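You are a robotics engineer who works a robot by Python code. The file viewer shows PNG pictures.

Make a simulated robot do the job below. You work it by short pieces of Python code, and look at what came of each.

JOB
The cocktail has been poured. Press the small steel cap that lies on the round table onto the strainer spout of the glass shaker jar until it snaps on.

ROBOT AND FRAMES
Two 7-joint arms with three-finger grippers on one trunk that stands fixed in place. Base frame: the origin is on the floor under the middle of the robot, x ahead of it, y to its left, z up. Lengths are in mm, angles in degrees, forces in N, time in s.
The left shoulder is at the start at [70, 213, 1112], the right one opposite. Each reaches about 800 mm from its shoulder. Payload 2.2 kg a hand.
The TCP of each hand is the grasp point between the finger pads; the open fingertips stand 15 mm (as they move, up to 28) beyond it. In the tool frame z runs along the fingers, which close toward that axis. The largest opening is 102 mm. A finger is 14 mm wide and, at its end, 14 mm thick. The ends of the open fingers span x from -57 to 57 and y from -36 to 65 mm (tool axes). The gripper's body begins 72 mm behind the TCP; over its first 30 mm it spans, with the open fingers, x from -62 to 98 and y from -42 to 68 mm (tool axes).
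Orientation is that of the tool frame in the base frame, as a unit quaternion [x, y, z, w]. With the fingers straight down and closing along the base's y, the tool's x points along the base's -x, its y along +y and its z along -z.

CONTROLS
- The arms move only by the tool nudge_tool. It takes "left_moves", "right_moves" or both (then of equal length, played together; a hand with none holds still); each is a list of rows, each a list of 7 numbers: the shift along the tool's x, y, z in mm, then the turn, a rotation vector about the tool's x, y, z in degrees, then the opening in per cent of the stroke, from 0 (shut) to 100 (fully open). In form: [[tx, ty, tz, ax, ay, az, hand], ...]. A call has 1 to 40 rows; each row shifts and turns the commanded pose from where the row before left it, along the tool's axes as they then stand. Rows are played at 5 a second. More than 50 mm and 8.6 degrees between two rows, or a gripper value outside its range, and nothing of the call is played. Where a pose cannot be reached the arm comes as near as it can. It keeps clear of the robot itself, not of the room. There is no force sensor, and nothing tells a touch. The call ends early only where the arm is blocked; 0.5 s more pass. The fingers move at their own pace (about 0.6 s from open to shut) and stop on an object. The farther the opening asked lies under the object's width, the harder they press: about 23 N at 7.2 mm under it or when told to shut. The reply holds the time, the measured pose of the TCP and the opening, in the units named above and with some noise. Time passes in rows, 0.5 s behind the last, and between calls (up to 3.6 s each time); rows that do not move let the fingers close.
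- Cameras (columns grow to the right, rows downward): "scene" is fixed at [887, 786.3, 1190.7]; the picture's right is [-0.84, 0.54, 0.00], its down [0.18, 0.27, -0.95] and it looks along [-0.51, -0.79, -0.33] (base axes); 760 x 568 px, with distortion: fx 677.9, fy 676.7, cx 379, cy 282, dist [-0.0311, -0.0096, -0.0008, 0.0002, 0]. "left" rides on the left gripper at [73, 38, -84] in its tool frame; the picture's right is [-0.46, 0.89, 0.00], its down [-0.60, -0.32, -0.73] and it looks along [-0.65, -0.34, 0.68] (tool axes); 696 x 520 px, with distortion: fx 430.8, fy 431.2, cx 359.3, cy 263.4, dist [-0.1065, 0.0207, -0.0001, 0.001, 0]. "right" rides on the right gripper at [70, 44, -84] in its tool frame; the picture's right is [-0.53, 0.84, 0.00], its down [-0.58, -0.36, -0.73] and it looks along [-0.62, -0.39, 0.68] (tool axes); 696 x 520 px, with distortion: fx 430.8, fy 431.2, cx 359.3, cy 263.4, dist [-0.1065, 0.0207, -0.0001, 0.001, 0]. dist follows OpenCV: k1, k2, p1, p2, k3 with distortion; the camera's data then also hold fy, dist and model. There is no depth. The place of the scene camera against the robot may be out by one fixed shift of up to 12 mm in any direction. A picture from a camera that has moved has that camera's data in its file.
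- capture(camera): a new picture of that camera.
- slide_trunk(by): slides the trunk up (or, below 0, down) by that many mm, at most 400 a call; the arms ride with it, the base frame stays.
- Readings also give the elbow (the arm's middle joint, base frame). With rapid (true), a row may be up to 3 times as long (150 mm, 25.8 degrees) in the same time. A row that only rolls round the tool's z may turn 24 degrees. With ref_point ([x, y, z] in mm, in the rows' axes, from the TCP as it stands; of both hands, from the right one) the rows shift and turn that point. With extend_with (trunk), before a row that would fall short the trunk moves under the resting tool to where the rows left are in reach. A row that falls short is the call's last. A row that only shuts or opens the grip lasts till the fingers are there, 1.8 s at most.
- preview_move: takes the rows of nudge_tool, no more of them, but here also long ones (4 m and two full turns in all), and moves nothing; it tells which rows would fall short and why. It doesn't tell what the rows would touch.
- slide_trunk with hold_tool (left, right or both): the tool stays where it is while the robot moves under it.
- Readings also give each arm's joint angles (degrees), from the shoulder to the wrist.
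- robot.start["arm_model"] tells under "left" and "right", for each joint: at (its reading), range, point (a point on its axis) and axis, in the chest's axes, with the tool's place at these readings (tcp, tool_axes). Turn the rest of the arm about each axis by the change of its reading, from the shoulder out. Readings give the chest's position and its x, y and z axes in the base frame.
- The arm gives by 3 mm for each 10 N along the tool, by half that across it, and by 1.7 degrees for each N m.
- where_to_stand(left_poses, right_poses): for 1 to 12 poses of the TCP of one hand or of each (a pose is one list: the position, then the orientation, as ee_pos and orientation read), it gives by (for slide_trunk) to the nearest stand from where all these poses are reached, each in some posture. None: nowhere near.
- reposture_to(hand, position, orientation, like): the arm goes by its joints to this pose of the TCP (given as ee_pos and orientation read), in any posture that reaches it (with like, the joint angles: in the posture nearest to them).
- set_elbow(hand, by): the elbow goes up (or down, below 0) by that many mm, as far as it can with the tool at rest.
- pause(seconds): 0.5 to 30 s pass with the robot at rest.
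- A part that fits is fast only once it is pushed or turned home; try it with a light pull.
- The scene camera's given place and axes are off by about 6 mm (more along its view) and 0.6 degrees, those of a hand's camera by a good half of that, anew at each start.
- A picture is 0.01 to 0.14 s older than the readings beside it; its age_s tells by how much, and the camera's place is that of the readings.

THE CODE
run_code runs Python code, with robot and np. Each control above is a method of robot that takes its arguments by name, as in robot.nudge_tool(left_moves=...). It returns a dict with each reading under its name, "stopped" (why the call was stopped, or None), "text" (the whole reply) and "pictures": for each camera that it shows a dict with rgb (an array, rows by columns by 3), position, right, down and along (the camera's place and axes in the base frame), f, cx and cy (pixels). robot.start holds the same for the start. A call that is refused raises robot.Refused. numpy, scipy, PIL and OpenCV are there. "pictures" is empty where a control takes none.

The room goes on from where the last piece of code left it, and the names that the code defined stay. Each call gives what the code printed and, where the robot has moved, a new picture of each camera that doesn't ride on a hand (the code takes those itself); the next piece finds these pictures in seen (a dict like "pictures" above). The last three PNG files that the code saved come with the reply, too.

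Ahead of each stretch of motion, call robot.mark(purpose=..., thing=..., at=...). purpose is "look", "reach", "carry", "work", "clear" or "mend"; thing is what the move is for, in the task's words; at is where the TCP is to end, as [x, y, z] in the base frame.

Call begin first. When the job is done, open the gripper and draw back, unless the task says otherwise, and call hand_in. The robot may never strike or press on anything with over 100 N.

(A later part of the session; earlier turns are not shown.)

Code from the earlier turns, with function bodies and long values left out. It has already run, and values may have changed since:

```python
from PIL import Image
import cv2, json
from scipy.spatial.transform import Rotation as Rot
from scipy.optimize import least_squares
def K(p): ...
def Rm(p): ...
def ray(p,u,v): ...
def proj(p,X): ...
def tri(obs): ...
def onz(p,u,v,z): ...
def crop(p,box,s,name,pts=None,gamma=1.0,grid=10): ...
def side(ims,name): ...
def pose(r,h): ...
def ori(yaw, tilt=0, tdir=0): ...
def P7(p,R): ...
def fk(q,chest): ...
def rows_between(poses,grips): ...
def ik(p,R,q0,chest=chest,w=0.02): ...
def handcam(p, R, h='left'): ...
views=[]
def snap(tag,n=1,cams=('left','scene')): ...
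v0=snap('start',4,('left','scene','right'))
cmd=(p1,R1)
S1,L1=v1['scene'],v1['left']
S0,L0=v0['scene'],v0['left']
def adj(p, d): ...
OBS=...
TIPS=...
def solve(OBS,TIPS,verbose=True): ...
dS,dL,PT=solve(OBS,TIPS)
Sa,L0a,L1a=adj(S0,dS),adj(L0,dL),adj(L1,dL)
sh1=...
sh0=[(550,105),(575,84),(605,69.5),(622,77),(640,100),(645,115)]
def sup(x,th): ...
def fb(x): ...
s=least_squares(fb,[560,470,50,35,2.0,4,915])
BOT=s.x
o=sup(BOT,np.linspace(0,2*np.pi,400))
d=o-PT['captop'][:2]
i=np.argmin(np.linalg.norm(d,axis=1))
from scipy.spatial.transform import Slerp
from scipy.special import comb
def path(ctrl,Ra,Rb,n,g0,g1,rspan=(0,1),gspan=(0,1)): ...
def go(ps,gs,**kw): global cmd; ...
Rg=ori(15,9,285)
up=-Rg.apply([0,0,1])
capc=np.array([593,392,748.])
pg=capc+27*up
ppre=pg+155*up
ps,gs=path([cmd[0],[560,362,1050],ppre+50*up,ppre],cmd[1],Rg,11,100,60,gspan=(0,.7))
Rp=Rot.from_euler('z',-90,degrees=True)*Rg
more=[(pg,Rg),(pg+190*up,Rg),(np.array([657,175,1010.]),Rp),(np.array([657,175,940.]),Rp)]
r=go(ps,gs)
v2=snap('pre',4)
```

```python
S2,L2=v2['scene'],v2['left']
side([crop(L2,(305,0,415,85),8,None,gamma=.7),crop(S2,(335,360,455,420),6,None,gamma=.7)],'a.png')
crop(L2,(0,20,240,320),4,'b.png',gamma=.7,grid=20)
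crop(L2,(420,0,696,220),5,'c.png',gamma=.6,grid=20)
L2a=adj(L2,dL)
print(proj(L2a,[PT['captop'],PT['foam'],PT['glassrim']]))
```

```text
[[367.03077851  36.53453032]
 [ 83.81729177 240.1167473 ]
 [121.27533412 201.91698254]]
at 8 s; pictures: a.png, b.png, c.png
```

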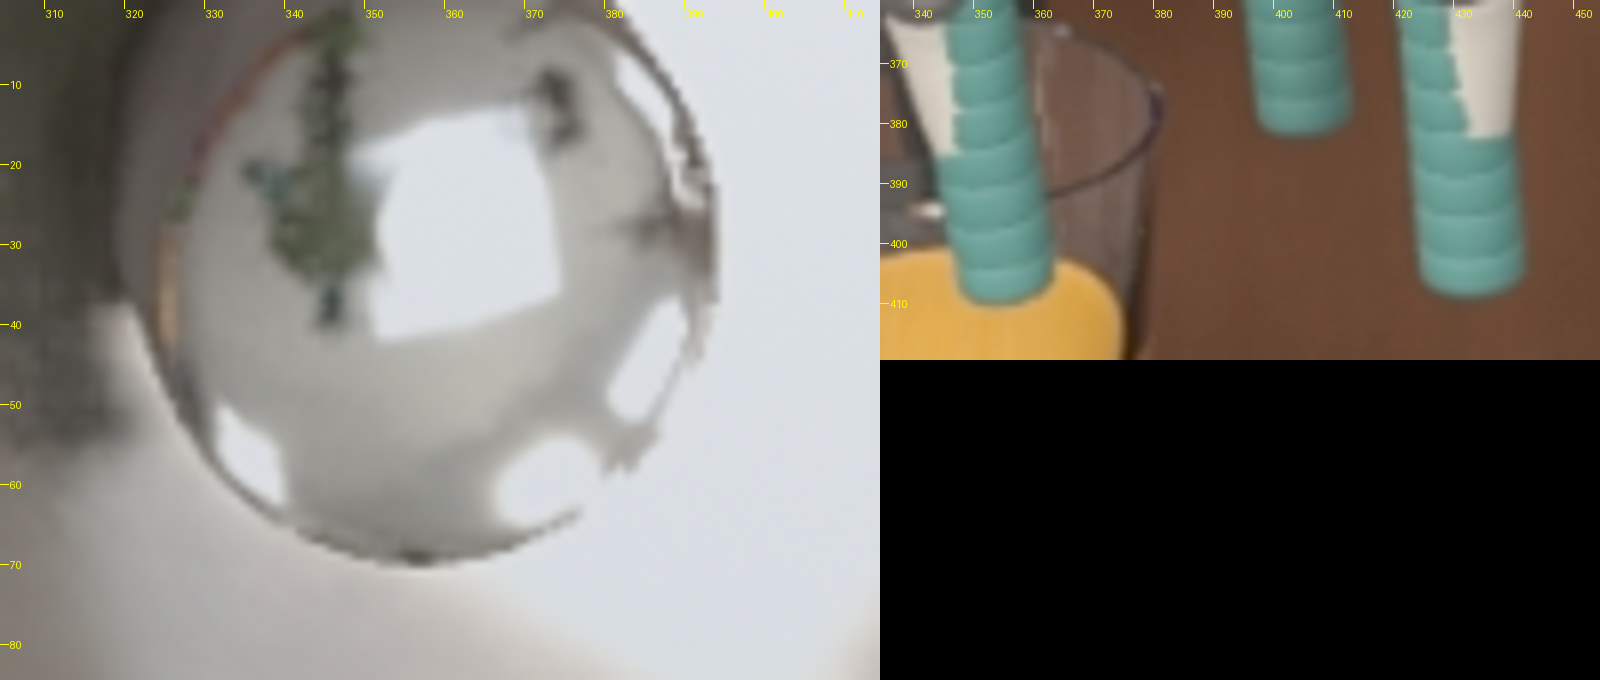

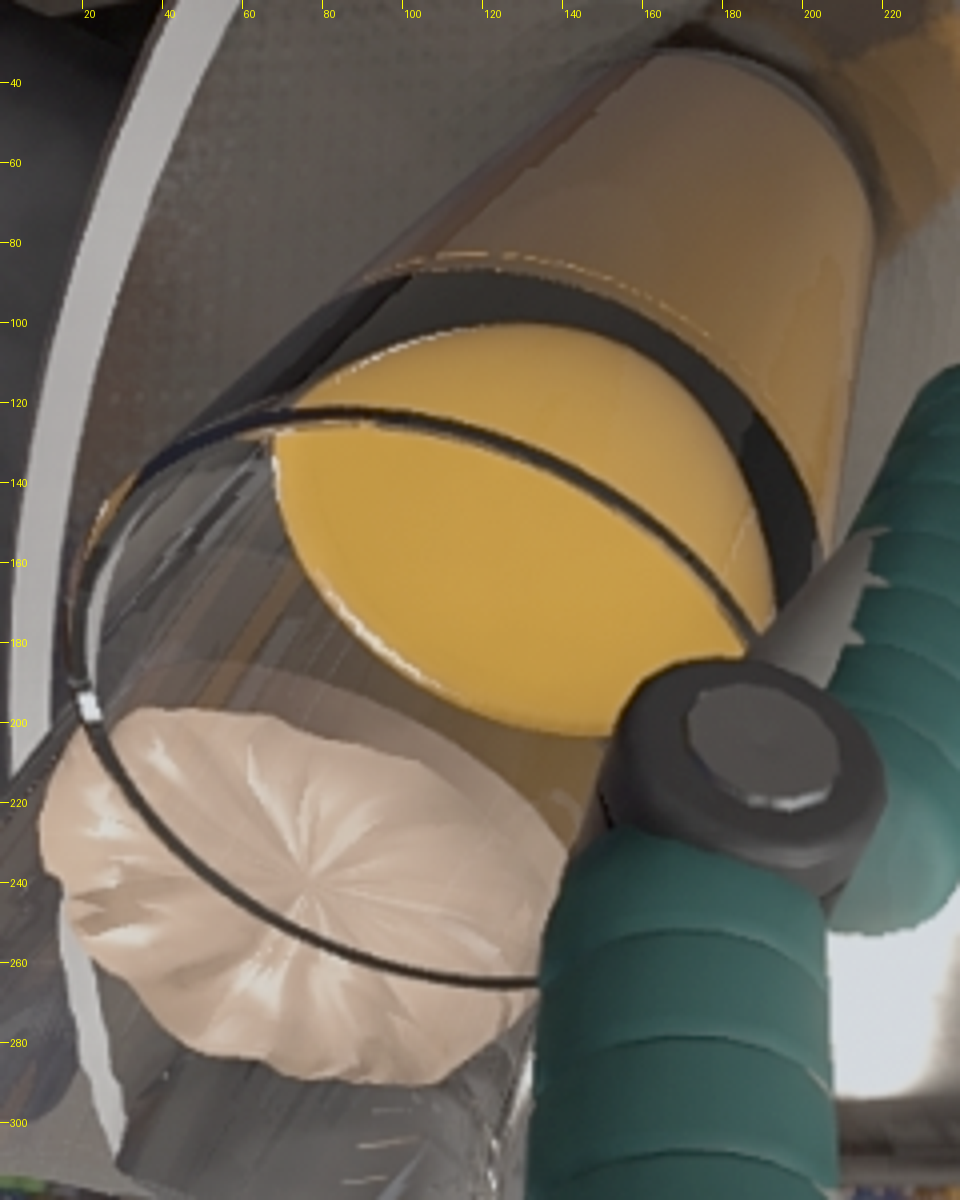

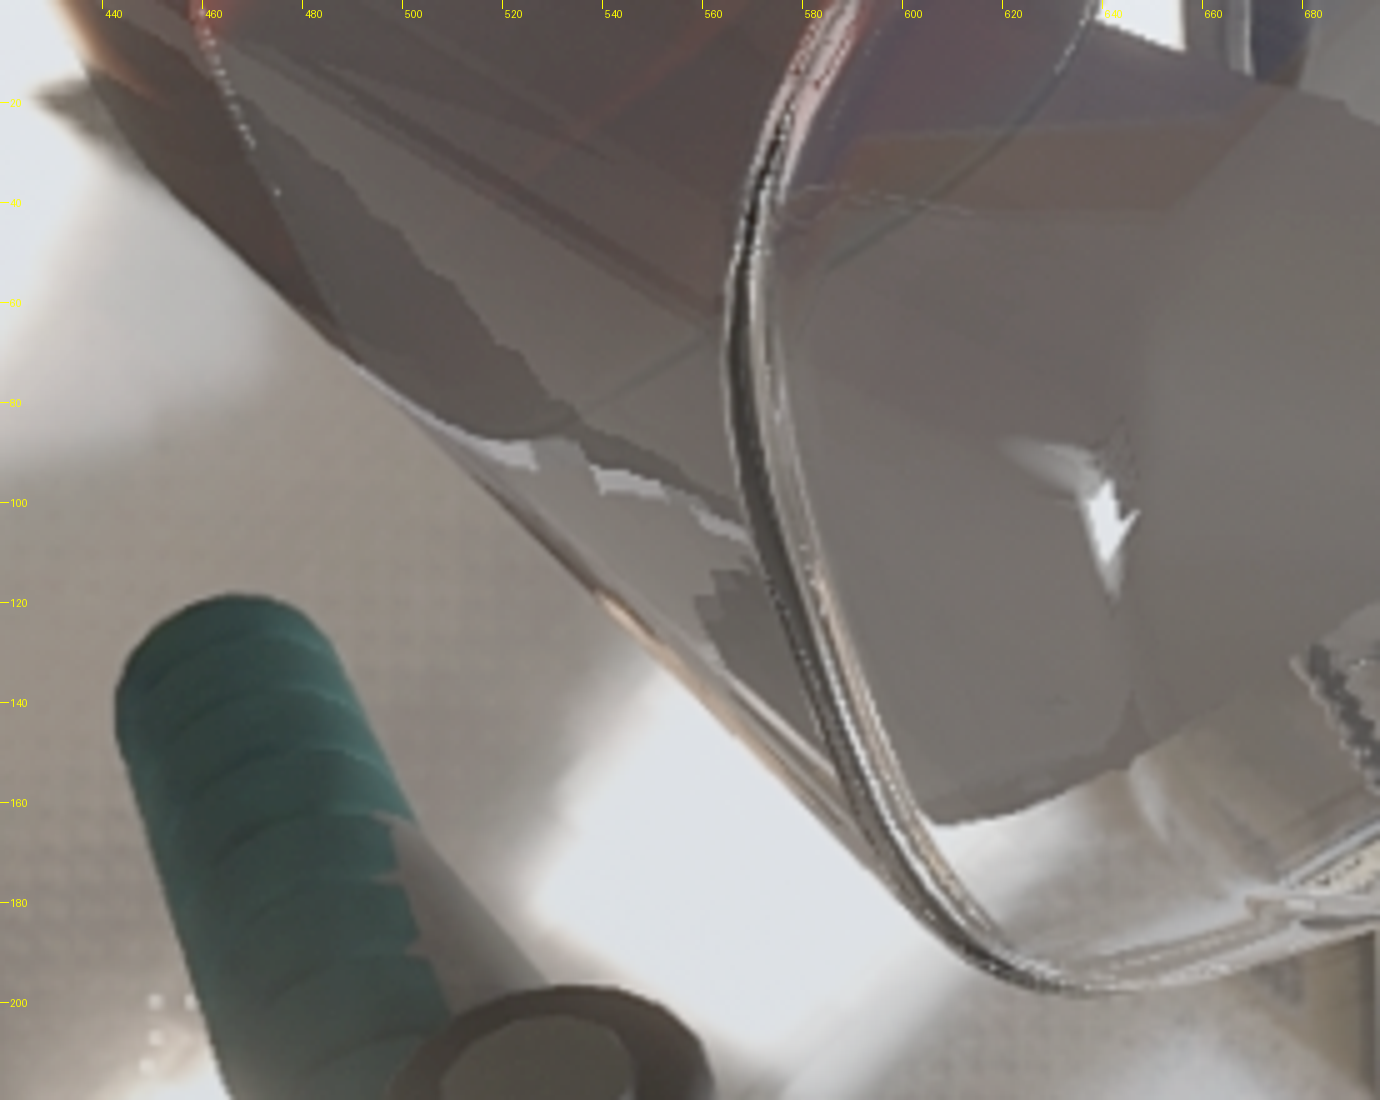

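```python
from scipy.ndimage import gaussian_filter, map_coordinates
def teal_edges(p,spec):
    a=p['rgb'].astype(float);t=(a[...,1]-a[...,0])/(a[...,1]+a[...,0]+10);t=gaussian_filter(t,.6)
    out=[]
    for az,sgn,(u0,v0_),(u1,v1_) in spec:
        for v in range(int(v0_),int(v1_)+1,4):
            u=u0+(u1-u0)*(v-v0_)/(v1_-v0_);us=u+sgn*np.arange(-7,7.01,.1)
            g=map_coordinates(gaussian_filter(a[...,1]-a[...,0],.6),[np.full(len(us),v),us],order=1)
            inn=g[25:40].mean();outv=g[-25:].mean();thr=(inn+outv)/2
            k=np.where((g[:-1]>thr)&(g[1:]<=thr))[0]
            if len(k) and inn-outv>8: out.append((az,us[k[-1]],v))
    return out
FE={0:teal_edges(L1,[(330,-1,(141,108),(120,137)),(330,1,(191,137),(146,215)),(210,-1,(332,322),(329,415)),(210,1,(367,365),(368,415)),(90,-1,(521,148),(574,240)),(90,1,(571,124),(592,155))]),
    2:teal_edges(L2,[(330,-1,(226,125),(217,148)),(330,1,(270,142),(246,225)),(210,-1,(333,268),(329,355)),(210,1,(370,268),(371,355)),(90,-1,(444,150),(470,235)),(90,1,(488,134),(499,157))])}
CIRC={'glass':[(2,'left',[(18,175),(21,196),(32,218),(52,239),(75,253),(100,262),(128,265),(180,172),(160,149),(130,131.5),(100,123.5),(70,124),(45,132),(24,155)]),
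               (1,'left',[(271,160),(277,178),(293,189),(310,191),(330,185),(344,165),(330,138),(308,129),(285,135)]),
               (0,'left',[(357,195),(364,209),(385,217),(406,210),(416,194),(405,174),(386,170),(366,177)]),
               (0,'scene',[(312,378),(381,377),(347,394.3),(349,362.3),(320,388.5),(372,389),(365,364.5)])],
      'caprim':[(2,'left',[(324,35),(326.5,51),(333,60),(344,67),(357,70),(370,67.5),(383,58),(392,44),(394,30),(389,14),(379,3),(342,3.5),(329,18)]),
                (1,'left',[(404.5,80),(407,89),(413,95),(422,97),(433,94),(441,85),(442.5,75),(436,64),(426,61),(415,63.5),(407,71)]),
                (0,'left',[(452,103),(454,111),(460,115.5),(466,116.8),(477,112),(484,103),(481,90),(470,86.8),(458,92)]),
                (0,'scene',[(392.5,547),(437.5,547),(415,562.5),(415,531.5),(400,557),(430,558)])]}
OBS2={k:v for k,v in OBS.items() if k not in('captop','glassrim')}
OBS2['foam']=OBS['foam']+[(2,'left',77,240)]
TIPS2=[(0,'left',90,624.7,78.8),(0,'left',210,508.3,75.8),(0,'left',330,583.5,72.8),(0,'right',90,317.3,91.3),(0,'right',210,250.8,89.3),
(1,'left',90,562,151.7),(1,'left',210,439,148.8),(1,'left',330,502.5,136),(2,'left',90,433,405.8),(2,'left',210,355.3,407),(2,'left',330,405,379.5)]
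def rays(p,uv):
    n=cv2.undistortPointsIter(np.array(uv,float).reshape(-1,1,2),K(p),np.array(p['dist'],float),None,None,(3,50,1e-9))[:,0]
    d=np.c_[n,np.ones(len(n))]@Rm(p);return np.array(p['position']),d/np.linalg.norm(d,axis=1)[:,None]
def circ_res(c,uv,C,r,ax=np.array([0,0,1.])):
    a=np.cross(ax,[1,0,0.]);a/=np.linalg.norm(a);b=np.cross(ax,a)
    th=np.linspace(0,2*np.pi,181);q=proj(c,C+r*(np.cos(th)[:,None]*a+np.sin(th)[:,None]*b));out=[]
    cen=q.mean(0)
    for w in np.array(uv,float):
        i=np.argmin(np.linalg.norm((q[:-1]+q[1:])/2-w,axis=1));t=q[i+1]-q[i];n=np.array([t[1],-t[0]]);n/=np.linalg.norm(n)
        if n@(q[i]-cen)<0:n=-n
        out.append(n@(w-q[i]))
    return np.array(out)
def solve2(OBS,TIPS,CIRC,FE,C0):
    names=list(OBS);cn=list(CIRC);X0=[tri([(views[i][c],u,v) for i,c,u,v in OBS[n]])[0] for n in names]
    off={'scene':0,'left':6,'right':12}
    sig=np.r_[[7,7,9,.5,.5,.5],[2.5,2.5,3.5,.35,.35,.35],[2.5,2.5,3.5,.35,.35,.35],1.,1.,4,1]
    nP=22+3*len(names)
    def f(x):
        res=list(x[:22]/sig);cams={}
        def cam(i,c):
            if (i,c) not in cams:cams[i,c]=adj(views[i][c],x[off[c]:off[c]+6])
            return cams[i,c]
        r2=[]
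        for n,X in zip(names,x[22:nP].reshape(-1,3)):
            for i,c,u,v in OBS[n]: r2+=list((proj(cam(i,c),X)[0]-[u,v])/1.0)
        for n,C in zip(cn,x[nP:].reshape(-1,4)):
            for i,c,uv in CIRC[n]: r2+=list(circ_res(cam(i,c),uv,C[:3],C[3])/1.3)
        for i,h,a,u,v in TIPS:
            p,R=pose(views[i]['m'],h);g=views[i]['m'][h+'_finger_gap'];rr=g/2+7+x[18]
            X=p+R.apply([rr*np.cos(np.radians(a)),rr*np.sin(np.radians(a)),15+x[19] if g>90 else 26+x[20]])
            r2+=list((proj(cam(0,'scene'),X)[0]-[u,v])/0.8)
        for i,E in FE.items():
            p,R=pose(views[i]['m'],'left');g=views[i]['m']['left_finger_gap'];rr=g/2+7+x[18];E=np.array(E)
            o,d=rays(cam(i,'left'),E[:,1:]);o=R.inv().apply(o-p);d=R.inv().apply(d)
            A=rr*np.c_[np.cos(np.radians(E[:,0])),np.sin(np.radians(E[:,0]))];d2=d[:,:2]/np.linalg.norm(d[:,:2],axis=1)[:,None];w=A-o[:2]
            r2+=list((np.abs(w[:,0]*d2[:,1]-w[:,1]*d2[:,0])-7-x[21])/1.0)
        r2=np.array(r2);r2=np.sign(r2)*np.sqrt(2*(np.sqrt(1+r2**2)-1))
        return np.r_[res,r2]
    s=least_squares(f,np.r_[np.zeros(22),np.ravel(X0),np.ravel([C0[n] for n in cn])],x_scale='jac')
    sd=np.sqrt(np.diag(np.linalg.inv(s.jac.T@s.jac)))
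    print('scene',s.x[:6].round(2),'left',s.x[6:12].round(2),'sd',sd[6:12].round(2),s.x[18:22].round(2),'rms',np.sqrt(np.mean(s.fun[22:]**2)),'max',np.abs(s.fun[22:]).max())
    out={}
    for n,X,d in zip(names,s.x[22:nP].reshape(-1,3),sd[22:nP].reshape(-1,3)):print(n,X.round(1),d.round(1));out[n]=X
    for n,X,d in zip(cn,s.x[nP:].reshape(-1,4),sd[nP:].reshape(-1,4)):print(n,X.round(1),d.round(1));out[n]=X
    return s.x[:6],s.x[6:12],out,s
print({k:len(v) for k,v in FE.items()})
dS,dL,PT,s=solve2(OBS2,TIPS2,CIRC,FE,{'glass':[590,275,877,32],'caprim':[592,390,760,20]})
print(s.fun[22:].round(1))
```

```text
{0: 97, 2: 90}
scene [-6.82  8.23  3.59 -0.35  0.67 -0.02] left [ 2.29  1.09 -5.43  0.22  0.32 -0.03] sd [0.28 0.98 0.87 0.09 0.1  0.14] [ 1.58  0.24  2.57 -0.11] rms 0.43848253112306973 max 1.8503621231476912
spout [660.7 174.6 923.6] [1.  1.2 1.6]
foam [658.  176.3 780.8] [0.9 1.4 1.8]
bl1 [556.1 436.2 870.7] [0.8 0.8 1.4]
bl2 [528.3 500.1 871.7] [0.8 0.8 1.4]
bl3 [554.1 435.8 761.9] [ 5.1  1.9 12.3]
bc1 [545.  446.4 794.9] [ 4.5  2.  10.6]
bc2 [529.1 485.2 792.4] [3.6 2.5 9.5]
glass [591.7 275.8 876.3  32.9] [0.5 0.7 1.3 0.3]
caprim [592.6 392.8 758.5  20.1] [0.5 0.5 1.5 0.2]
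[ 0.5  0.7  0.5  0.9 -0.6  0.  -0.1 -0.7  0.9  0.1 -0.3 -0.3 -1.5  0.4
  0.6 -0.4  0.6  0.2  0.7  0.4 -1.1  0.  -0.5 -0.1  1.9 -0.4 -0.6 -0.1
  1.1  0.1 -0.8 -0.2  1.   0.2 -0.7 -0.3  1.2  0.2 -0.8 -0.3 -0.  -0.1
  0.1  0.3 -0.  -0.1 -0.5 -1.2  0.1  0.3  0.4  0.2  0.5 -0.5 -1.2  0.5
  0.8  0.3  0.3  0.9 -0.6 -0.7 -1.6  0.  -0.5 -0.4 -0.7 -0.2  0.4  0.2
  0.4  0.9 -0.1  0.   0.3  0.1  0.1  0.2  0.5  1.   0.6 -0.1 -0.3 -0.4
 -0.7  0.   0.3  0.3  0.4 -0.1 -0.1 -0.7 -0.7 -0.2 -0.   0.5  0.8  0.7
  0.3 -0.5 -0.7 -0.7  0.3  0.3 -0.1 -0.1 -0.9 -0.5  0.1 -0.2 -0.1  0.6
 -0.5  0.2 -0.3 -0.1 -0.8  0.2 -0.7  0.  -1.   0.1  0.6  0.2  0.1  0.3
 -0.3 -0.1  0.7 -0.4 -0.6 -0.4  1.2  0.2 -0.1 -1.2  0.1 -0.6  0.  -0.6
 -0.6 -0.5 -0.4 -0.3 -0.4 -0.4 -0.5  0.6  0.6  0.6  0.6  0.5  0.5  0.5
  0.3  0.3  0.3  0.3  0.2  0.2  0.2  0.1  0.1  0.1  0.1  0.  -0.1  0.1
 -0.2 -0.1 -0.  -0.1  0.   0.  -0.1 -0.1 -0.1 -0.1 -0.3 -0.2 -0.1 -0.1
 -0.3 -0.2 -0.  -0.2 -0.2 -0.3 -0.1 -0.3 -0.3  0.1  0.3  0.2  0.3  0.1
  0.2  0.2  0.2  0.1  0.3  0.3  0.3  0.1  0.5  0.4  0.3  0.4  0.3  0.2
  0.2  0.2  0.1  0.   0.1  0.  -0.  -0.1 -0.  -0.1 -0.2 -0.3 -0.2 -0.2
 -0.3 -0.4 -0.4 -0.3 -0.3 -0.3 -0.1 -0.1 -0.1  0.1  0.   0.1  0.1  0.2
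  0.3  0.2  0.3  0.4  0.  -0.  -0.  -0.1 -0.2 -0.1 -0.2 -0.4 -0.3 -0.3
 -0.4 -0.4 -0.4 -0.5 -0.6 -0.6 -0.5 -0.7 -0.7 -0.7 -0.7  0.6  0.3  0.4
  0.4  0.3  0.5  0.6  0.3  0.4  0.5  0.4  0.3  0.5  0.4  0.4  0.3  0.4
  0.3  0.2 -0.  -0.1 -0.1 -0.1 -0.1 -0.   0.  -0.1 -0.  -0.  -0.  -0.1
 -0.1  0.  -0.2 -0.  -0.  -0.  -0.1 -0.1 -0.  -0.1  0.2  0.   0.  -0.
 -0.  -0.  -0.1 -0.2 -0.2 -0.2 -0.4 -0.4 -0.4 -0.4 -0.5 -0.3  0.1  0.2
  0.3  0.3  0.3  0.4]
at 8 s; pictures: none, as the robot has not moved
```

```python
Sa,L0a,L1a,L2a=adj(S0,dS),adj(L0,dL),adj(L1,dL),adj(L2,dL)
C=PT['caprim']
def fcb(x):
    return np.r_[circ_res(L1a,[(400.5,68),(403,57),(410,49),(420,45.5),(430,48),(437,55)],np.r_[C[:2],x[0]],x[1]),circ_res(L0a,[(446.5,92),(449,81),(456,74.5),(464,72.5),(473,75.5),(479,82)],np.r_[C[:2],x[0]],x[1]),circ_res(L2a,[(318.7,25),(319.5,12),(323,1)],np.r_[C[:2],x[0]],x[1])]
s=least_squares(fcb,[728,20.5]);print('cap base z, r',s.x,s.fun.round(1))
sh2=[(583,5),(572,26),(566,50),(564.5,75),(568,100),(577,130),(590,164),(605,185),(625,197),(650,197),(690,187)]
def fb(x):
    res=[]
    for c,uvs in ((L1a,sh1),(L0a,sh0),(L2a,sh2)):
        for uv in uvs:
            X=onz(c,*uv,x[6])[:2];d=X-x[:2];th=np.arctan2(d[1],d[0])-x[4]
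            res.append(np.linalg.norm(d)-np.linalg.norm(sup(x,np.array([th]))[0]-x[:2]))
    o=sup(x,np.linspace(0,2*np.pi,200));uv=proj(Sa,np.c_[o,np.full(200,x[6])])
    return res+[uv[:,0].min()-441,uv[:,0].max()-581]
s=least_squares(fb,BOT);BOT=s.x;print(BOT.round(2),np.round(s.fun,1))
def grip_pts(gap):
    th=np.radians(np.arange(0,360,6));ps=[]
    for z in np.arange(-135,-70,8): ps.append(np.c_[43*np.cos(th),43*np.sin(th),np.full(len(th),z)])
    for z in np.arange(-260,-135,10): ps.append(np.c_[(50 if z<-170 else 35)*np.cos(th),(50 if z<-170 else 35)*np.sin(th),np.full(len(th),z)])
    def box(az,r0,r1,w,z0,z1):
        g=np.array([[r,t,z] for r in np.linspace(r0,r1,4) for t in np.linspace(-w,w,5) for z in np.linspace(z0,z1,6)])
        return Rot.from_euler('z',az,degrees=True).apply(g)
    ps+=[box(150,42,62,18,-118,-74),box(27.5,42,108,16,-110,-70)]
    for az in (90,210,330): ps+=[box(az,gap/2,gap/2+15,7,-10,28),box(az,gap/2,gap/2+23,9,-30,-10),box(az,gap/2,46,7,-72,-30)]
    return np.vstack(ps)
bo=sup(BOT,np.linspace(0,2*np.pi,300))
from scipy.spatial import cKDTree
def cyl(c,r,z0,z1):
    th=np.linspace(0,2*np.pi,90);return np.vstack([np.c_[c[0]+r*np.cos(th),c[1]+r*np.sin(th),np.full(90,z)] for z in np.arange(z0,z1+1,3)])
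bpts=np.vstack([np.c_[bo,np.full(300,z)] for z in np.arange(730,921,3)]+[np.c_[BOT[:2]+(bo-BOT[:2])*(1-.55*u),np.full(300,920+28*u)] for u in np.linspace(0,1,8)]+[cyl(BOT[:2],23,945,1018)])
TB=cKDTree(bpts);TG=cKDTree(cyl(PT['glass'],34.5,730,879))
def clear(p,R,gap):
    X=p+R.apply(grip_pts(gap));return TB.query(X)[0].min().round(1),TG.query(X)[0].min().round(1)
capc=np.array([C[0],C[1],C[2]-7])
pg=capc+(28-6.5)*up
print('grasp',pg)
for d in (0,15,30,60,90,120,150):print(d,clear(pg+d*up,Rg,59))
```

```text
cap base z, r [719.72115949  21.19124788] [-0.7 -1.  -0.5  0.2  0.5  1.1  0.3  0.6  0.5  0.1 -0.9  0.1  0.  -0.4
  0.2]
[579.62 484.86  45.2   46.72   2.     3.13 910.26] [-0.3 -0.  -0.7 -0.4 -1.5 -0.1  0.1  0.1  1.4  3.2 -0.9 -0.3 -0.3 -1.
  0.8  0.3  0.8 -1.  -2.  -2.6  0.2  0.6  0.6  0.6  0.6  0.7  0.9  0.
 -0.8 -1.4  1.4 -0.1 -0.7]
grasp [593.43823499 389.54814921 772.76628852]
0 (np.float64(0.3), np.float64(20.2))
15 (np.float64(1.1), np.float64(20.1))
30 (np.float64(3.3), np.float64(19.9))
60 (np.float64(7.9), np.float64(25.5))
90 (np.float64(12.6), np.float64(24.6))
120 (np.float64(17.3), np.float64(28.9))
150 (np.float64(23.9), np.float64(30.4))
at 8 s; pictures: none, as the robot has not moved
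```

```python
def parts(gap):
    th=np.radians(np.arange(0,360,4));o={}
    o['body']=np.vstack([np.c_[43*np.cos(th),43*np.sin(th),np.full(len(th),z)] for z in np.arange(-135,-70,8)])
    def box(az,r0,r1,w,z0,z1):
        g=np.array([[r,t,z] for r in np.linspace(r0,r1,4) for t in np.linspace(-w,w,5) for z in np.linspace(z0,z1,6)])
        return Rot.from_euler('z',az,degrees=True).apply(g)
    o['block']=box(150,42,62,18,-118,-74);o['cam']=np.vstack([box(27.5,76,108,14,-110,-70),box(27.5,42,76,6,-100,-88)])
    o['knuck']=np.vstack([box(az,gap/2,gap/2+21.5,8,-26,-16) for az in (90,210,330)])
    o['fing']=np.vstack([box(az,gap/2,gap/2+15.5,6,-16,28) for az in (90,210,330)])
    return o
for gap,yaw,t,td in [(59,15,9,285),(50,15,9,285),(50,15,11,285),(50,22,10,290),(50,30,10,290),(50,22,11,280),(48,20,10,285),(50,8,10,285)]:
    R=ori(yaw,t,td);u=-R.apply([0,0,1]);p=capc+21.5*u
    print(gap,yaw,t,td,{k:(float(TB.query(p+R.apply(X))[0].min().round(1))) for k,X in parts(gap).items()},'glass',min(TG.query(p+R.apply(X))[0].min().round(1) for X in parts(gap).values()))
```

```text
59 15 9 285 {'body': 17.5, 'block': 21.9, 'cam': 42.5, 'knuck': 1.1, 'fing': 1.2} glass 20.2
50 15 9 285 {'body': 17.5, 'block': 21.9, 'cam': 42.5, 'knuck': 5.4, 'fing': 4.4} glass 20.2
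50 15 11 285 {'body': 20.9, 'block': 25.3, 'cam': 44.5, 'knuck': 7.1, 'fing': 4.6} glass 15.5
50 22 10 290 {'body': 19.1, 'block': 17.4, 'cam': 51.2, 'knuck': 5.7, 'fing': 4.2} glass 18.7
50 30 10 290 {'body': 19.1, 'block': 10.9, 'cam': 57.0, 'knuck': 5.7, 'fing': 4.5} glass 18.7
50 22 11 280 {'body': 20.8, 'block': 18.4, 'cam': 54.3, 'knuck': 6.5, 'fing': 4.2} glass 14.8
48 20 10 285 {'body': 19.2, 'block': 18.9, 'cam': 49.8, 'knuck': 6.8, 'fing': 5.3} glass 17.9
50 8 10 285 {'body': 19.2, 'block': 30.7, 'cam': 34.4, 'knuck': 5.6, 'fing': 4.2} glass 17.9
at 8 s; pictures: none, as the robot has not moved
```

```python
Rg=ori(18,9.5,285);up=-Rg.apply([0,0,1])
pg=capc+21.5*up
pa=pg+30*up+np.array([0.5,-0.8,0])
ps,gs=path([cmd[0],pa+50*up,pa],cmd[1],Rg,9,60,50,gspan=(0,.4),rspan=(0,.6))
robot.mark(purpose='reach',thing='small steel cap',at=pg.round(1).tolist())
r=go(ps,gs)
v3=snap('above',4);v3['m']=r
L3a=adj(v3['left'],dL)
th=np.linspace(0,2*np.pi,60)
def ring(C,r,z=None): return np.c_[C[0]+r*np.cos(th),C[1]+r*np.sin(th),np.full(60,C[2] if z is None else z)]
crop(v3['left'],(150,0,696,380),3,'a.png',gamma=.7,grid=20,pts=proj(L3a,np.vstack([ring(C,C[3]),ring(C,21.2,719.7)])))
crop(v3['scene'],(300,330,560,568),5,'b.png',gamma=.7,grid=20)
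```

```text
stopped None t 10.3 pos [595.9 384.3 802.6] err [0.6 0.5 0.3] rot err [0.05 0.16 0.03] gap 49.0 q [92.4, 31.7, -125.5, 43.6, 108.1, -72.6, 27.2] elbow [338.2, 352.2, 1102.6] chest [0.5, 1.0, 1106.5]
at 10 s; pictures: scene, a.png, b.png
```

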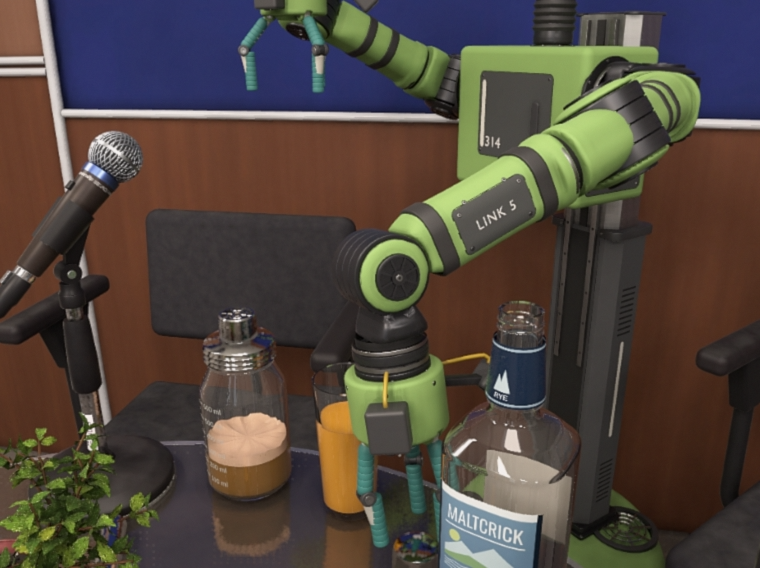

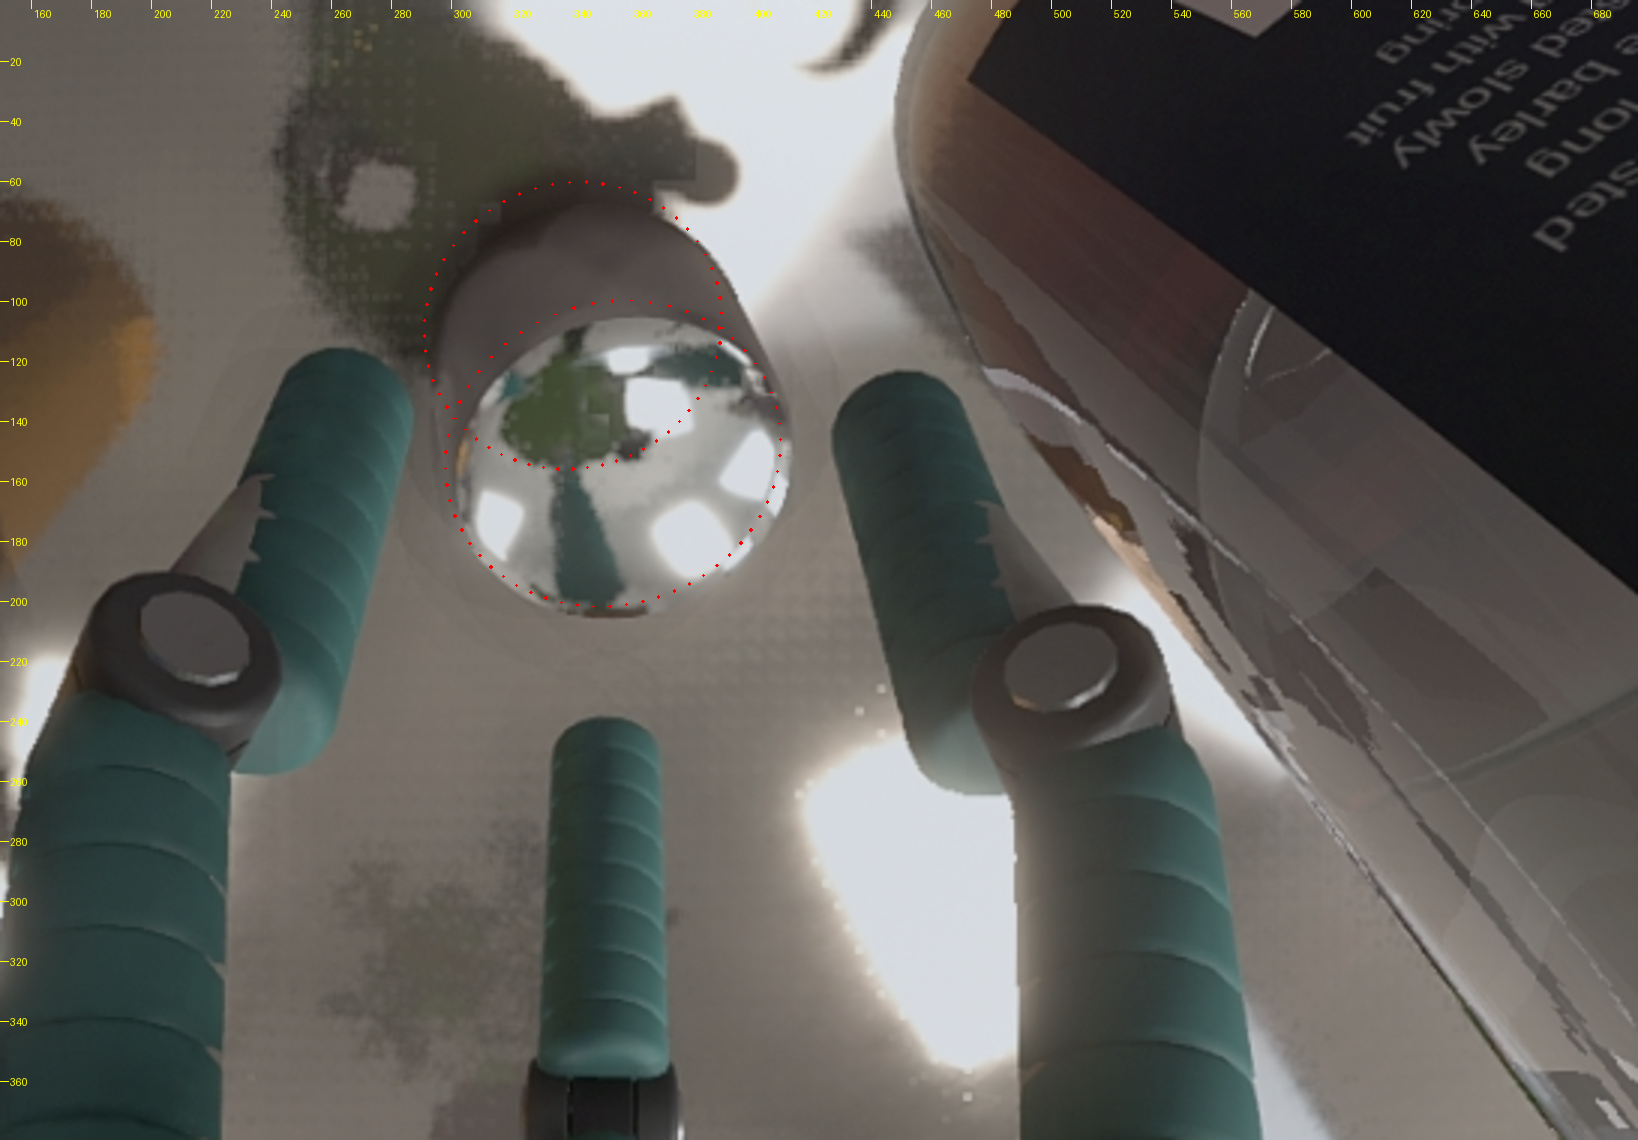

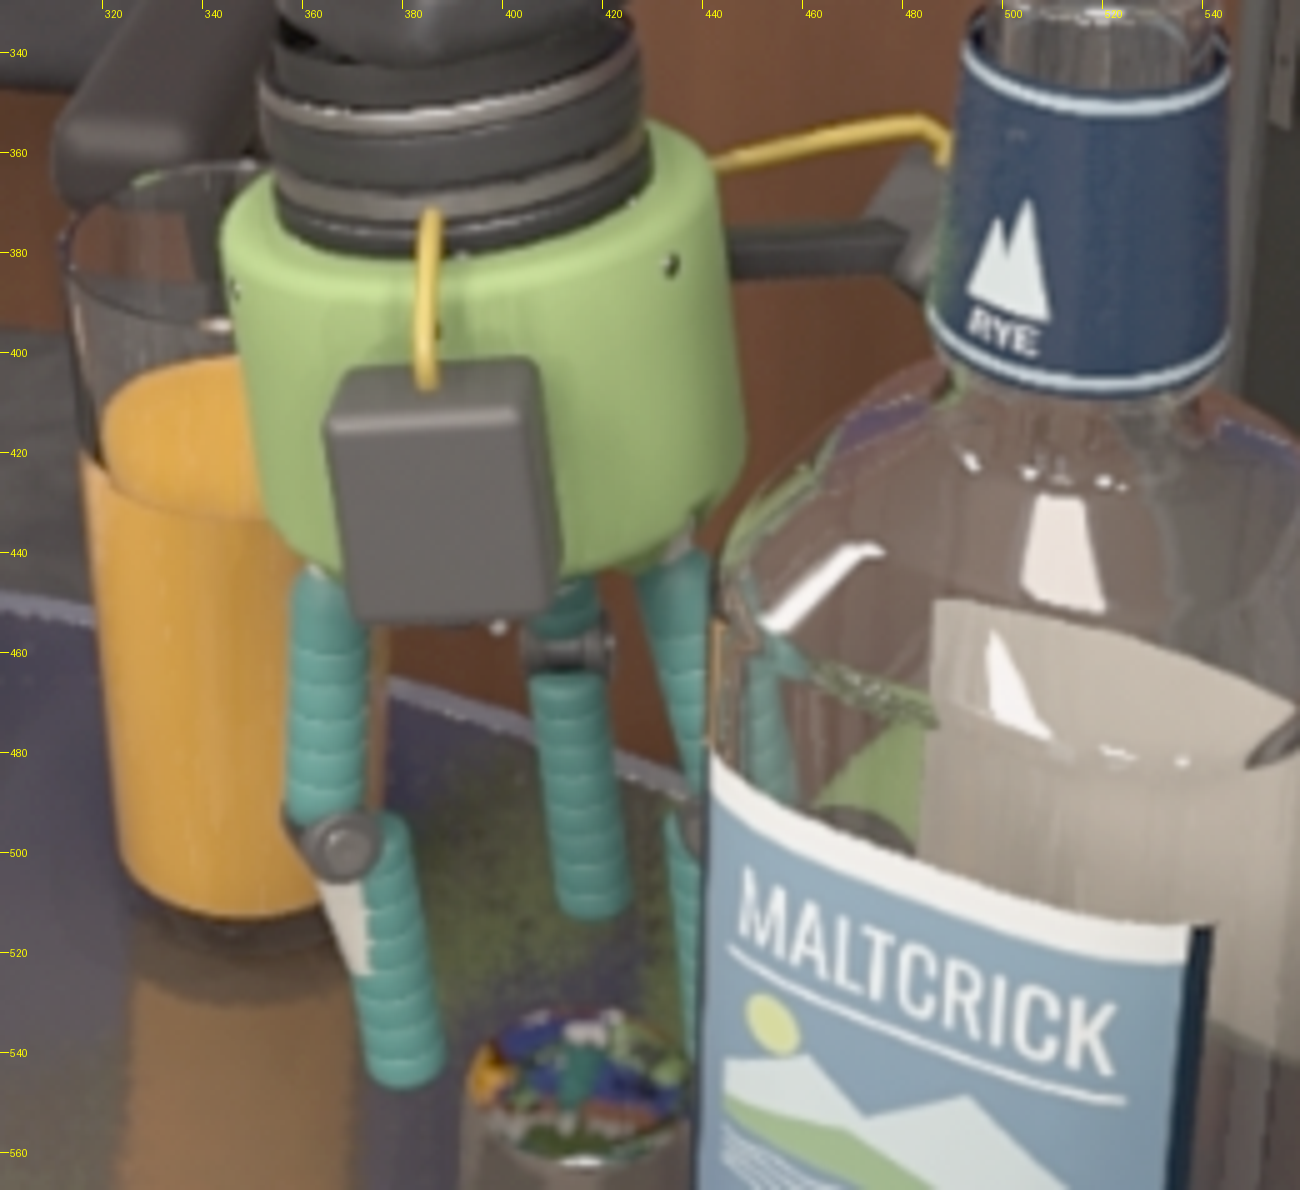

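```python
L3=v3['left'];S3=v3['scene']
crop(L3,(275,50,430,220),7,'a.png',gamma=.6,grid=10)
```

```text
at 10 s; pictures: a.png
```

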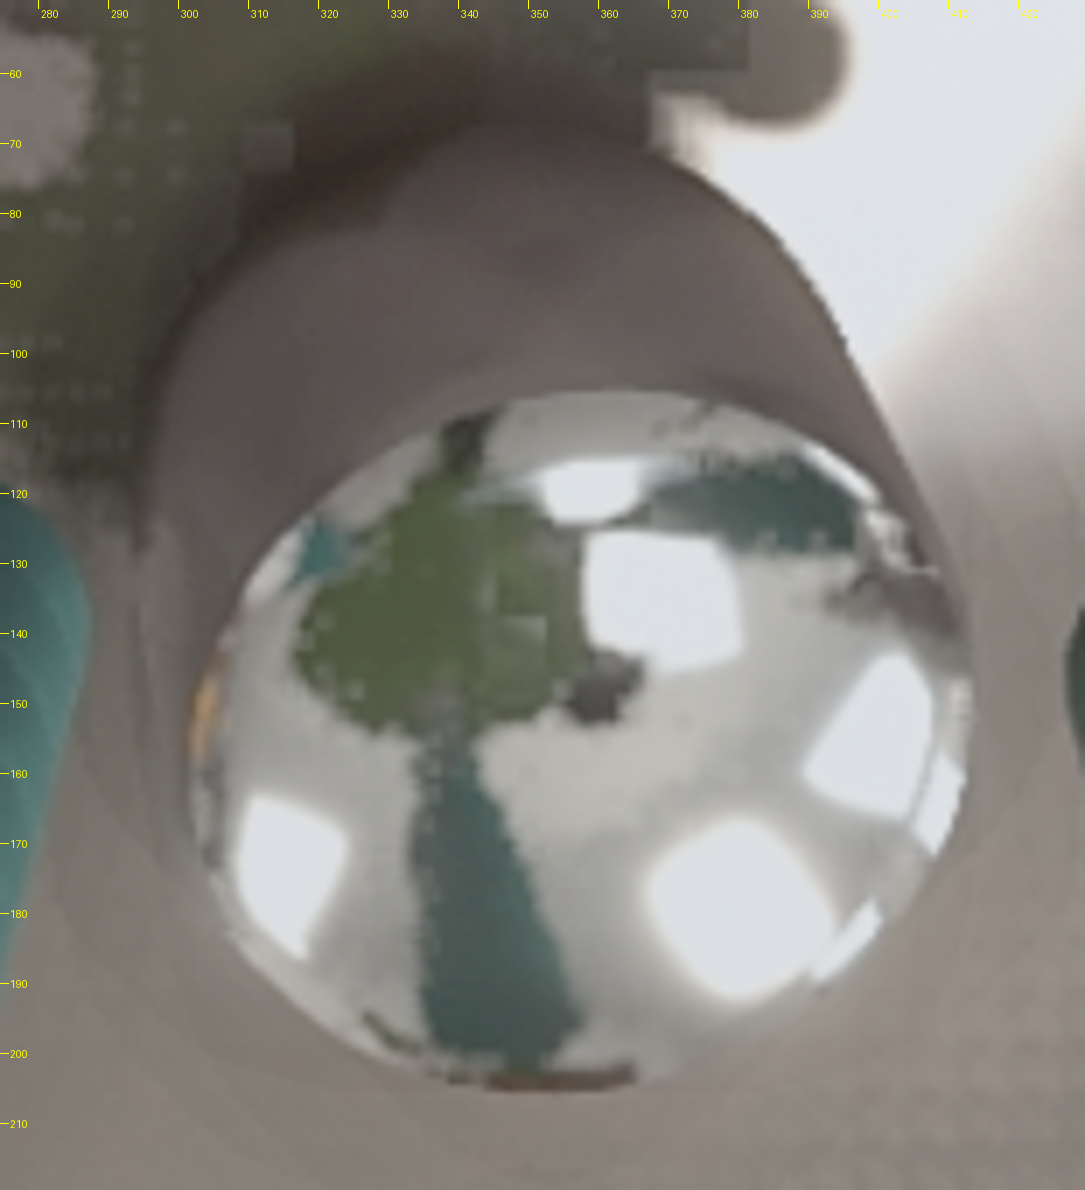

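```python
CIRC['caprim']=CIRC['caprim'][:4]+[(3,'left',[(301.3,155),(304,174),(315,191),(331,201.5),(352,205.5),(372,202.5),(391,191),(408,173),(413,152),(409,133),(398,118),(380,107),(360,105),(340,109.5),(320,122),(308,136)])]
CIRC['capbase']=[(3,'left',[(295.5,115),(299,99),(309,84),(335,70),(352,67.5),(370,72),(384,82)]),(1,'left',[(400.5,68),(403,57),(410,49),(420,45.5),(430,48),(437,55)]),(0,'left',[(446.5,92),(449,81),(456,74.5),(464,72.5),(473,75.5),(479,82)]),(2,'left',[(318.7,25),(319.5,12),(323,1)])]
OBS2['bl3']=[(0,'left',493.5,60),(1,'left',462.5,35.5),(3,'left',472,26.5)]
OBS2['bc1']=[(0,'left',508,60),(1,'left',480,35.5),(3,'left',568,11.5)]
TIPS2=TIPS2[:11]+[(3,'left',210,380.8,543),(3,'left',330,418.3,510)]
FE[3]=teal_edges(L3,[(330,-1,(241,130),(233,153)),(330,1,(286,150),(263,235)),(210,-1,(333,255),(329,345)),(210,1,(370,255),(372,345)),(90,-1,(428,155),(450,240)),(90,1,(470,138),(480,163))])
dS,dL,PT,s=solve2(OBS2,TIPS2,CIRC,FE,{'glass':[590,275,877,32],'caprim':[592,390,760,20],'capbase':[592,392,722,21]})
L3a=adj(L3,dL);Sa=adj(S0,dS)
for n in ('caprim','capbase'):
    for i,c,uv in CIRC[n]: print(n,i,c,circ_res(adj(views[i][c],dS if c=='scene' else dL),uv,PT[n][:3],PT[n][3]).round(1))
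```

```text
scene [-6.04  7.48  4.65 -0.38  0.58  0.12] left [ 0.94  0.29 -4.87 -0.07  0.68 -0.2 ] sd [0.22 0.91 0.84 0.06 0.08 0.11] [ 1.43  0.29  2.11 -0.15] rms 0.6244507811052191 max 2.288533915411184
spout [661.6 176.5 925.4] [0.9 1.1 1.5]
foam [659.1 177.9 782.8] [0.8 1.2 1.7]
bl1 [556.6 436.2 871.6] [0.8 0.7 1.4]
bl2 [528.6 499.7 872.2] [0.8 0.7 1.3]
bl3 [558.8 436.8 754.8] [1.2 1.3 3.7]
bc1 [547.9 447.1 791.7] [0.8 1.1 2.2]
bc2 [529.7 484.9 793.5] [3.6 2.5 9.3]
glass [592.1 276.6 877.4  32.7] [0.5 0.6 1.2 0.3]
caprim [593.6 392.9 760.3  19.8] [0.5 0.3 1.2 0.1]
capbase [596.5 393.6 720.   21.9] [2.7 0.5 6.1 0.8]
caprim 2 left [ 2.4  2.7  1.7  0.  -0.8 -1.5 -2.2 -1.3 -0.7 -0.3  0.5  1.5  1.8]
caprim 1 left [-1.1 -0.9 -0.2  0.2  1.1  1.5  1.4  0.8 -0.4 -0.9 -0.9]
caprim 0 left [ 0.3  0.3 -0.1  0.  -0.9 -0.1  0.5 -0.1 -0.1]
caprim 0 scene [ 1.1 -0.6  0.6 -0.4  0.2 -0.7]
caprim 3 left [ 0.2 -0.3 -0.2  0.   0.1  0.3 -0.8  0.9  0.5  0.2  0.1  0.6 -0.3 -0.9
 -1.2 -0.5]
capbase 3 left [-1.1 -0.7 -0.6 -1.6 -0.5 -0.1  0.2]
capbase 1 left [-0.9 -0.3  0.7  1.4  1.1  0.9]
capbase 0 left [ 0.4  1.3  1.4  0.7 -0.8 -0.8]
capbase 2 left [1.5 2.4 3.9]
at 10 s; pictures: none, as the robot has not moved
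```

```python
C=PT['caprim'];capc=np.array([C[0],C[1],C[2]-7.3])
err=pose(v3['m'],'left')[0]-cmd[0]
pg=capc+21.5*up-0.7*err
print(pg,err)
ps,gs=path([cmd[0],pg],cmd[1],Rg,5,50,50)
ps+=[ps[-1]]*3;gs+=[50,42,30]
robot.mark(purpose='reach',thing='small steel cap',at=pg.round(1).tolist())
r=go(ps,gs)
v4=snap('grip',4);v4['m']=r
L4a=adj(v4['left'],dL)
crop(v4['left'],(220,80,500,340),4,'a.png',gamma=.7,grid=20,pts=proj(L4a,np.vstack([ring(C,C[3]),ring(PT['capbase'],PT['capbase'][3])])))
crop(v4['scene'],(340,440,480,568),7,'b.png',gamma=.7,grid=20,pts=proj(Sa,ring(C,C[3])))
```

```text
[594.02707245 389.1434965  774.01629374] [0.63231233 0.51343572 0.27530232]
stopped None t 12.8 pos [595.  389.8 773.9] err [ 1.   0.7 -0.1] rot err [-0.12 -0.21  0.  ] gap 42.8 q [87.9, 30.9, -123.9, 39.8, 107.7, -70.2, 25.3] elbow [340.9, 348.9, 1083.2] chest [0.5, 1.0, 1106.4]
at 13 s; pictures: scene, a.png, b.png
```

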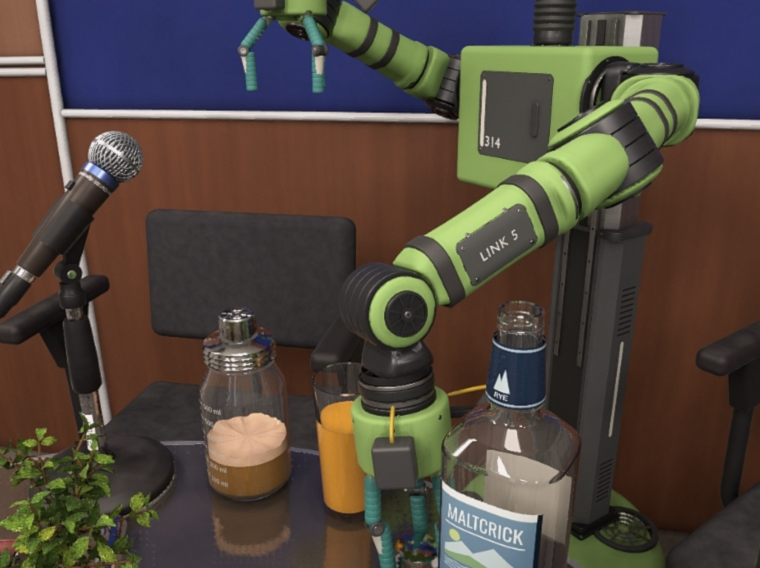

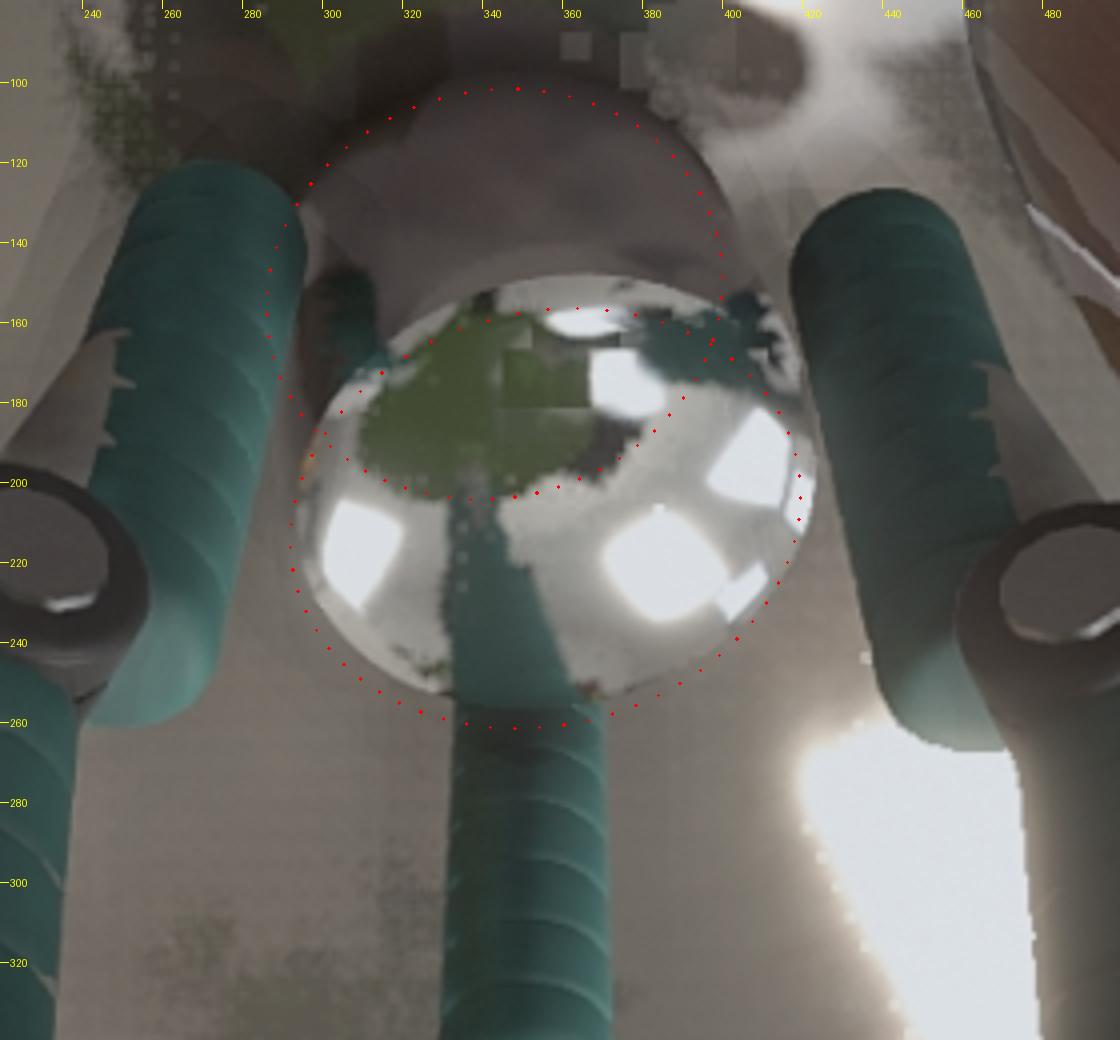

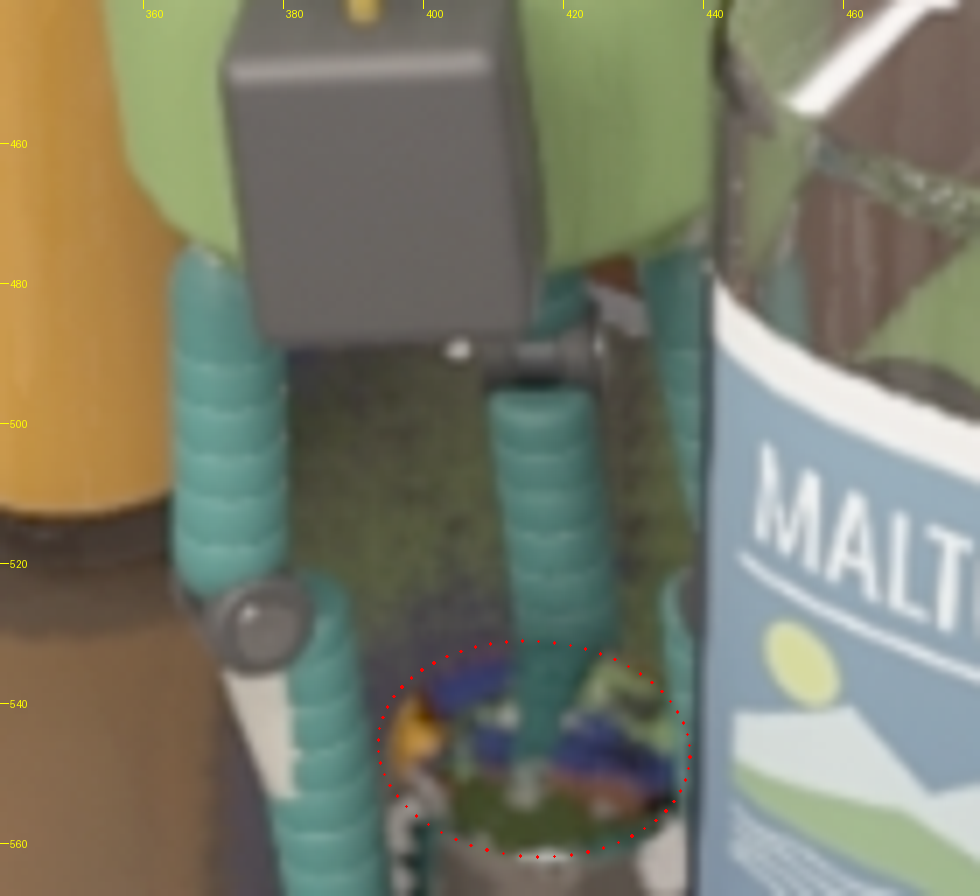

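```python
SP=PT['spout'].copy()
Rp=Rot.from_euler('z',-85,degrees=True)*Rg;upp=-Rp.apply([0,0,1])
ph=np.array([SP[0],SP[1],SP[2]+22+31])+21.5*upp
p0=cmd[0]
ctrl=[p0,p0+170*up,p0+270*up,p0+275*up,[ph[0]-15,ph[1]+55,ph[2]+12],ph]
ps,gs=path(ctrl,Rg,Rp,22,30,30,rspan=(.42,.95))
shk=cKDTree(np.vstack([cyl(SP,18,900,926),cyl(SP,37,870,903),cyl(SP,46,725,860)]))
th_=np.linspace(0,2*np.pi,40)
mic=np.array([739,85,1077.])
for p,R in ps:
    X=p+R.apply(np.vstack(list(parts(43).values())));cb=p+R.apply([0,0,21.5])-[0,0,32]
    X=np.vstack([X,cyl(cb,22,cb[2],cb[2]+3)])
    print(p.round(0),'bottle',TB.query(X)[0].min().round(0),'glass',TG.query(X)[0].min().round(0),'shaker',shk.query(X)[0].min().round(0),'mic',(np.linalg.norm(X-mic,axis=1).min()-27).round(0))
rw=np.array(rows_between(ps,gs));print(np.linalg.norm(rw[:,:3],axis=1).max(),np.linalg.norm(rw[:,3:6],axis=1).max())
print(robot.preview_move(left_moves=rows_between(ps+[(ph-[0,0,70],Rp)],gs+[30]))['text'] if np.linalg.norm(rw[:,3:6],axis=1).max()<8.6 else 'too fast')
```

```text
[594. 389. 774.] bottle 8.0 glass 19.0 shaker 118.0 mic 298.0
[594. 389. 776.] bottle 9.0 glass 19.0 shaker 118.0 mic 297.0
[594. 388. 782.] bottle 10.0 glass 19.0 shaker 118.0 mic 292.0
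[595. 386. 792.] bottle 11.0 glass 19.0 shaker 118.0 mic 286.0
[595. 384. 806.] bottle 14.0 glass 19.0 shaker 118.0 mic 277.0
[596. 381. 824.] bottle 17.0 glass 20.0 shaker 118.0 mic 266.0
[597. 378. 844.] bottle 20.0 glass 29.0 shaker 119.0 mic 255.0
[598. 374. 868.] bottle 24.0 glass 26.0 shaker 119.0 mic 243.0
[599. 370. 893.] bottle 28.0 glass 31.0 shaker 124.0 mic 232.0
[601. 364. 920.] bottle 34.0 glass 31.0 shaker 133.0 mic 222.0
[602. 358. 948.] bottle 41.0 glass 35.0 shaker 132.0 mic 214.0
[605. 350. 976.] bottle 60.0 glass 51.0 shaker 129.0 mic 208.0
[ 609.  337. 1002.] bottle 84.0 glass 73.0 shaker 122.0 mic 199.0
[ 616.  315. 1019.] bottle 110.0 glass 88.0 shaker 109.0 mic 180.0
[ 624.  289. 1022.] bottle 138.0 glass 92.0 shaker 91.0 mic 156.0
[ 632.  264. 1020.] bottle 142.0 glass 89.0 shaker 70.0 mic 133.0
[ 639.  242. 1015.] bottle 149.0 glass 85.0 shaker 49.0 mic 106.0
[ 644.  222. 1011.] bottle 162.0 glass 83.0 shaker 35.0 mic 81.0
[ 649.  206. 1007.] bottle 172.0 glass 84.0 shaker 30.0 mic 62.0
[ 653.  193. 1004.] bottle 183.0 glass 88.0 shaker 27.0 mic 50.0
[ 656.  183. 1001.] bottle 192.0 glass 91.0 shaker 24.0 mic 42.0
[ 658.  177. 1000.] bottle 198.0 glass 94.0 shaker 23.0 mic 38.0
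[ 658.  175. 1000.] bottle 199.0 glass 95.0 shaker 23.0 mic 37.0
29.373797108728862 11.339778580850947
too fast
at 13 s; pictures: none, as the robot has not moved
```

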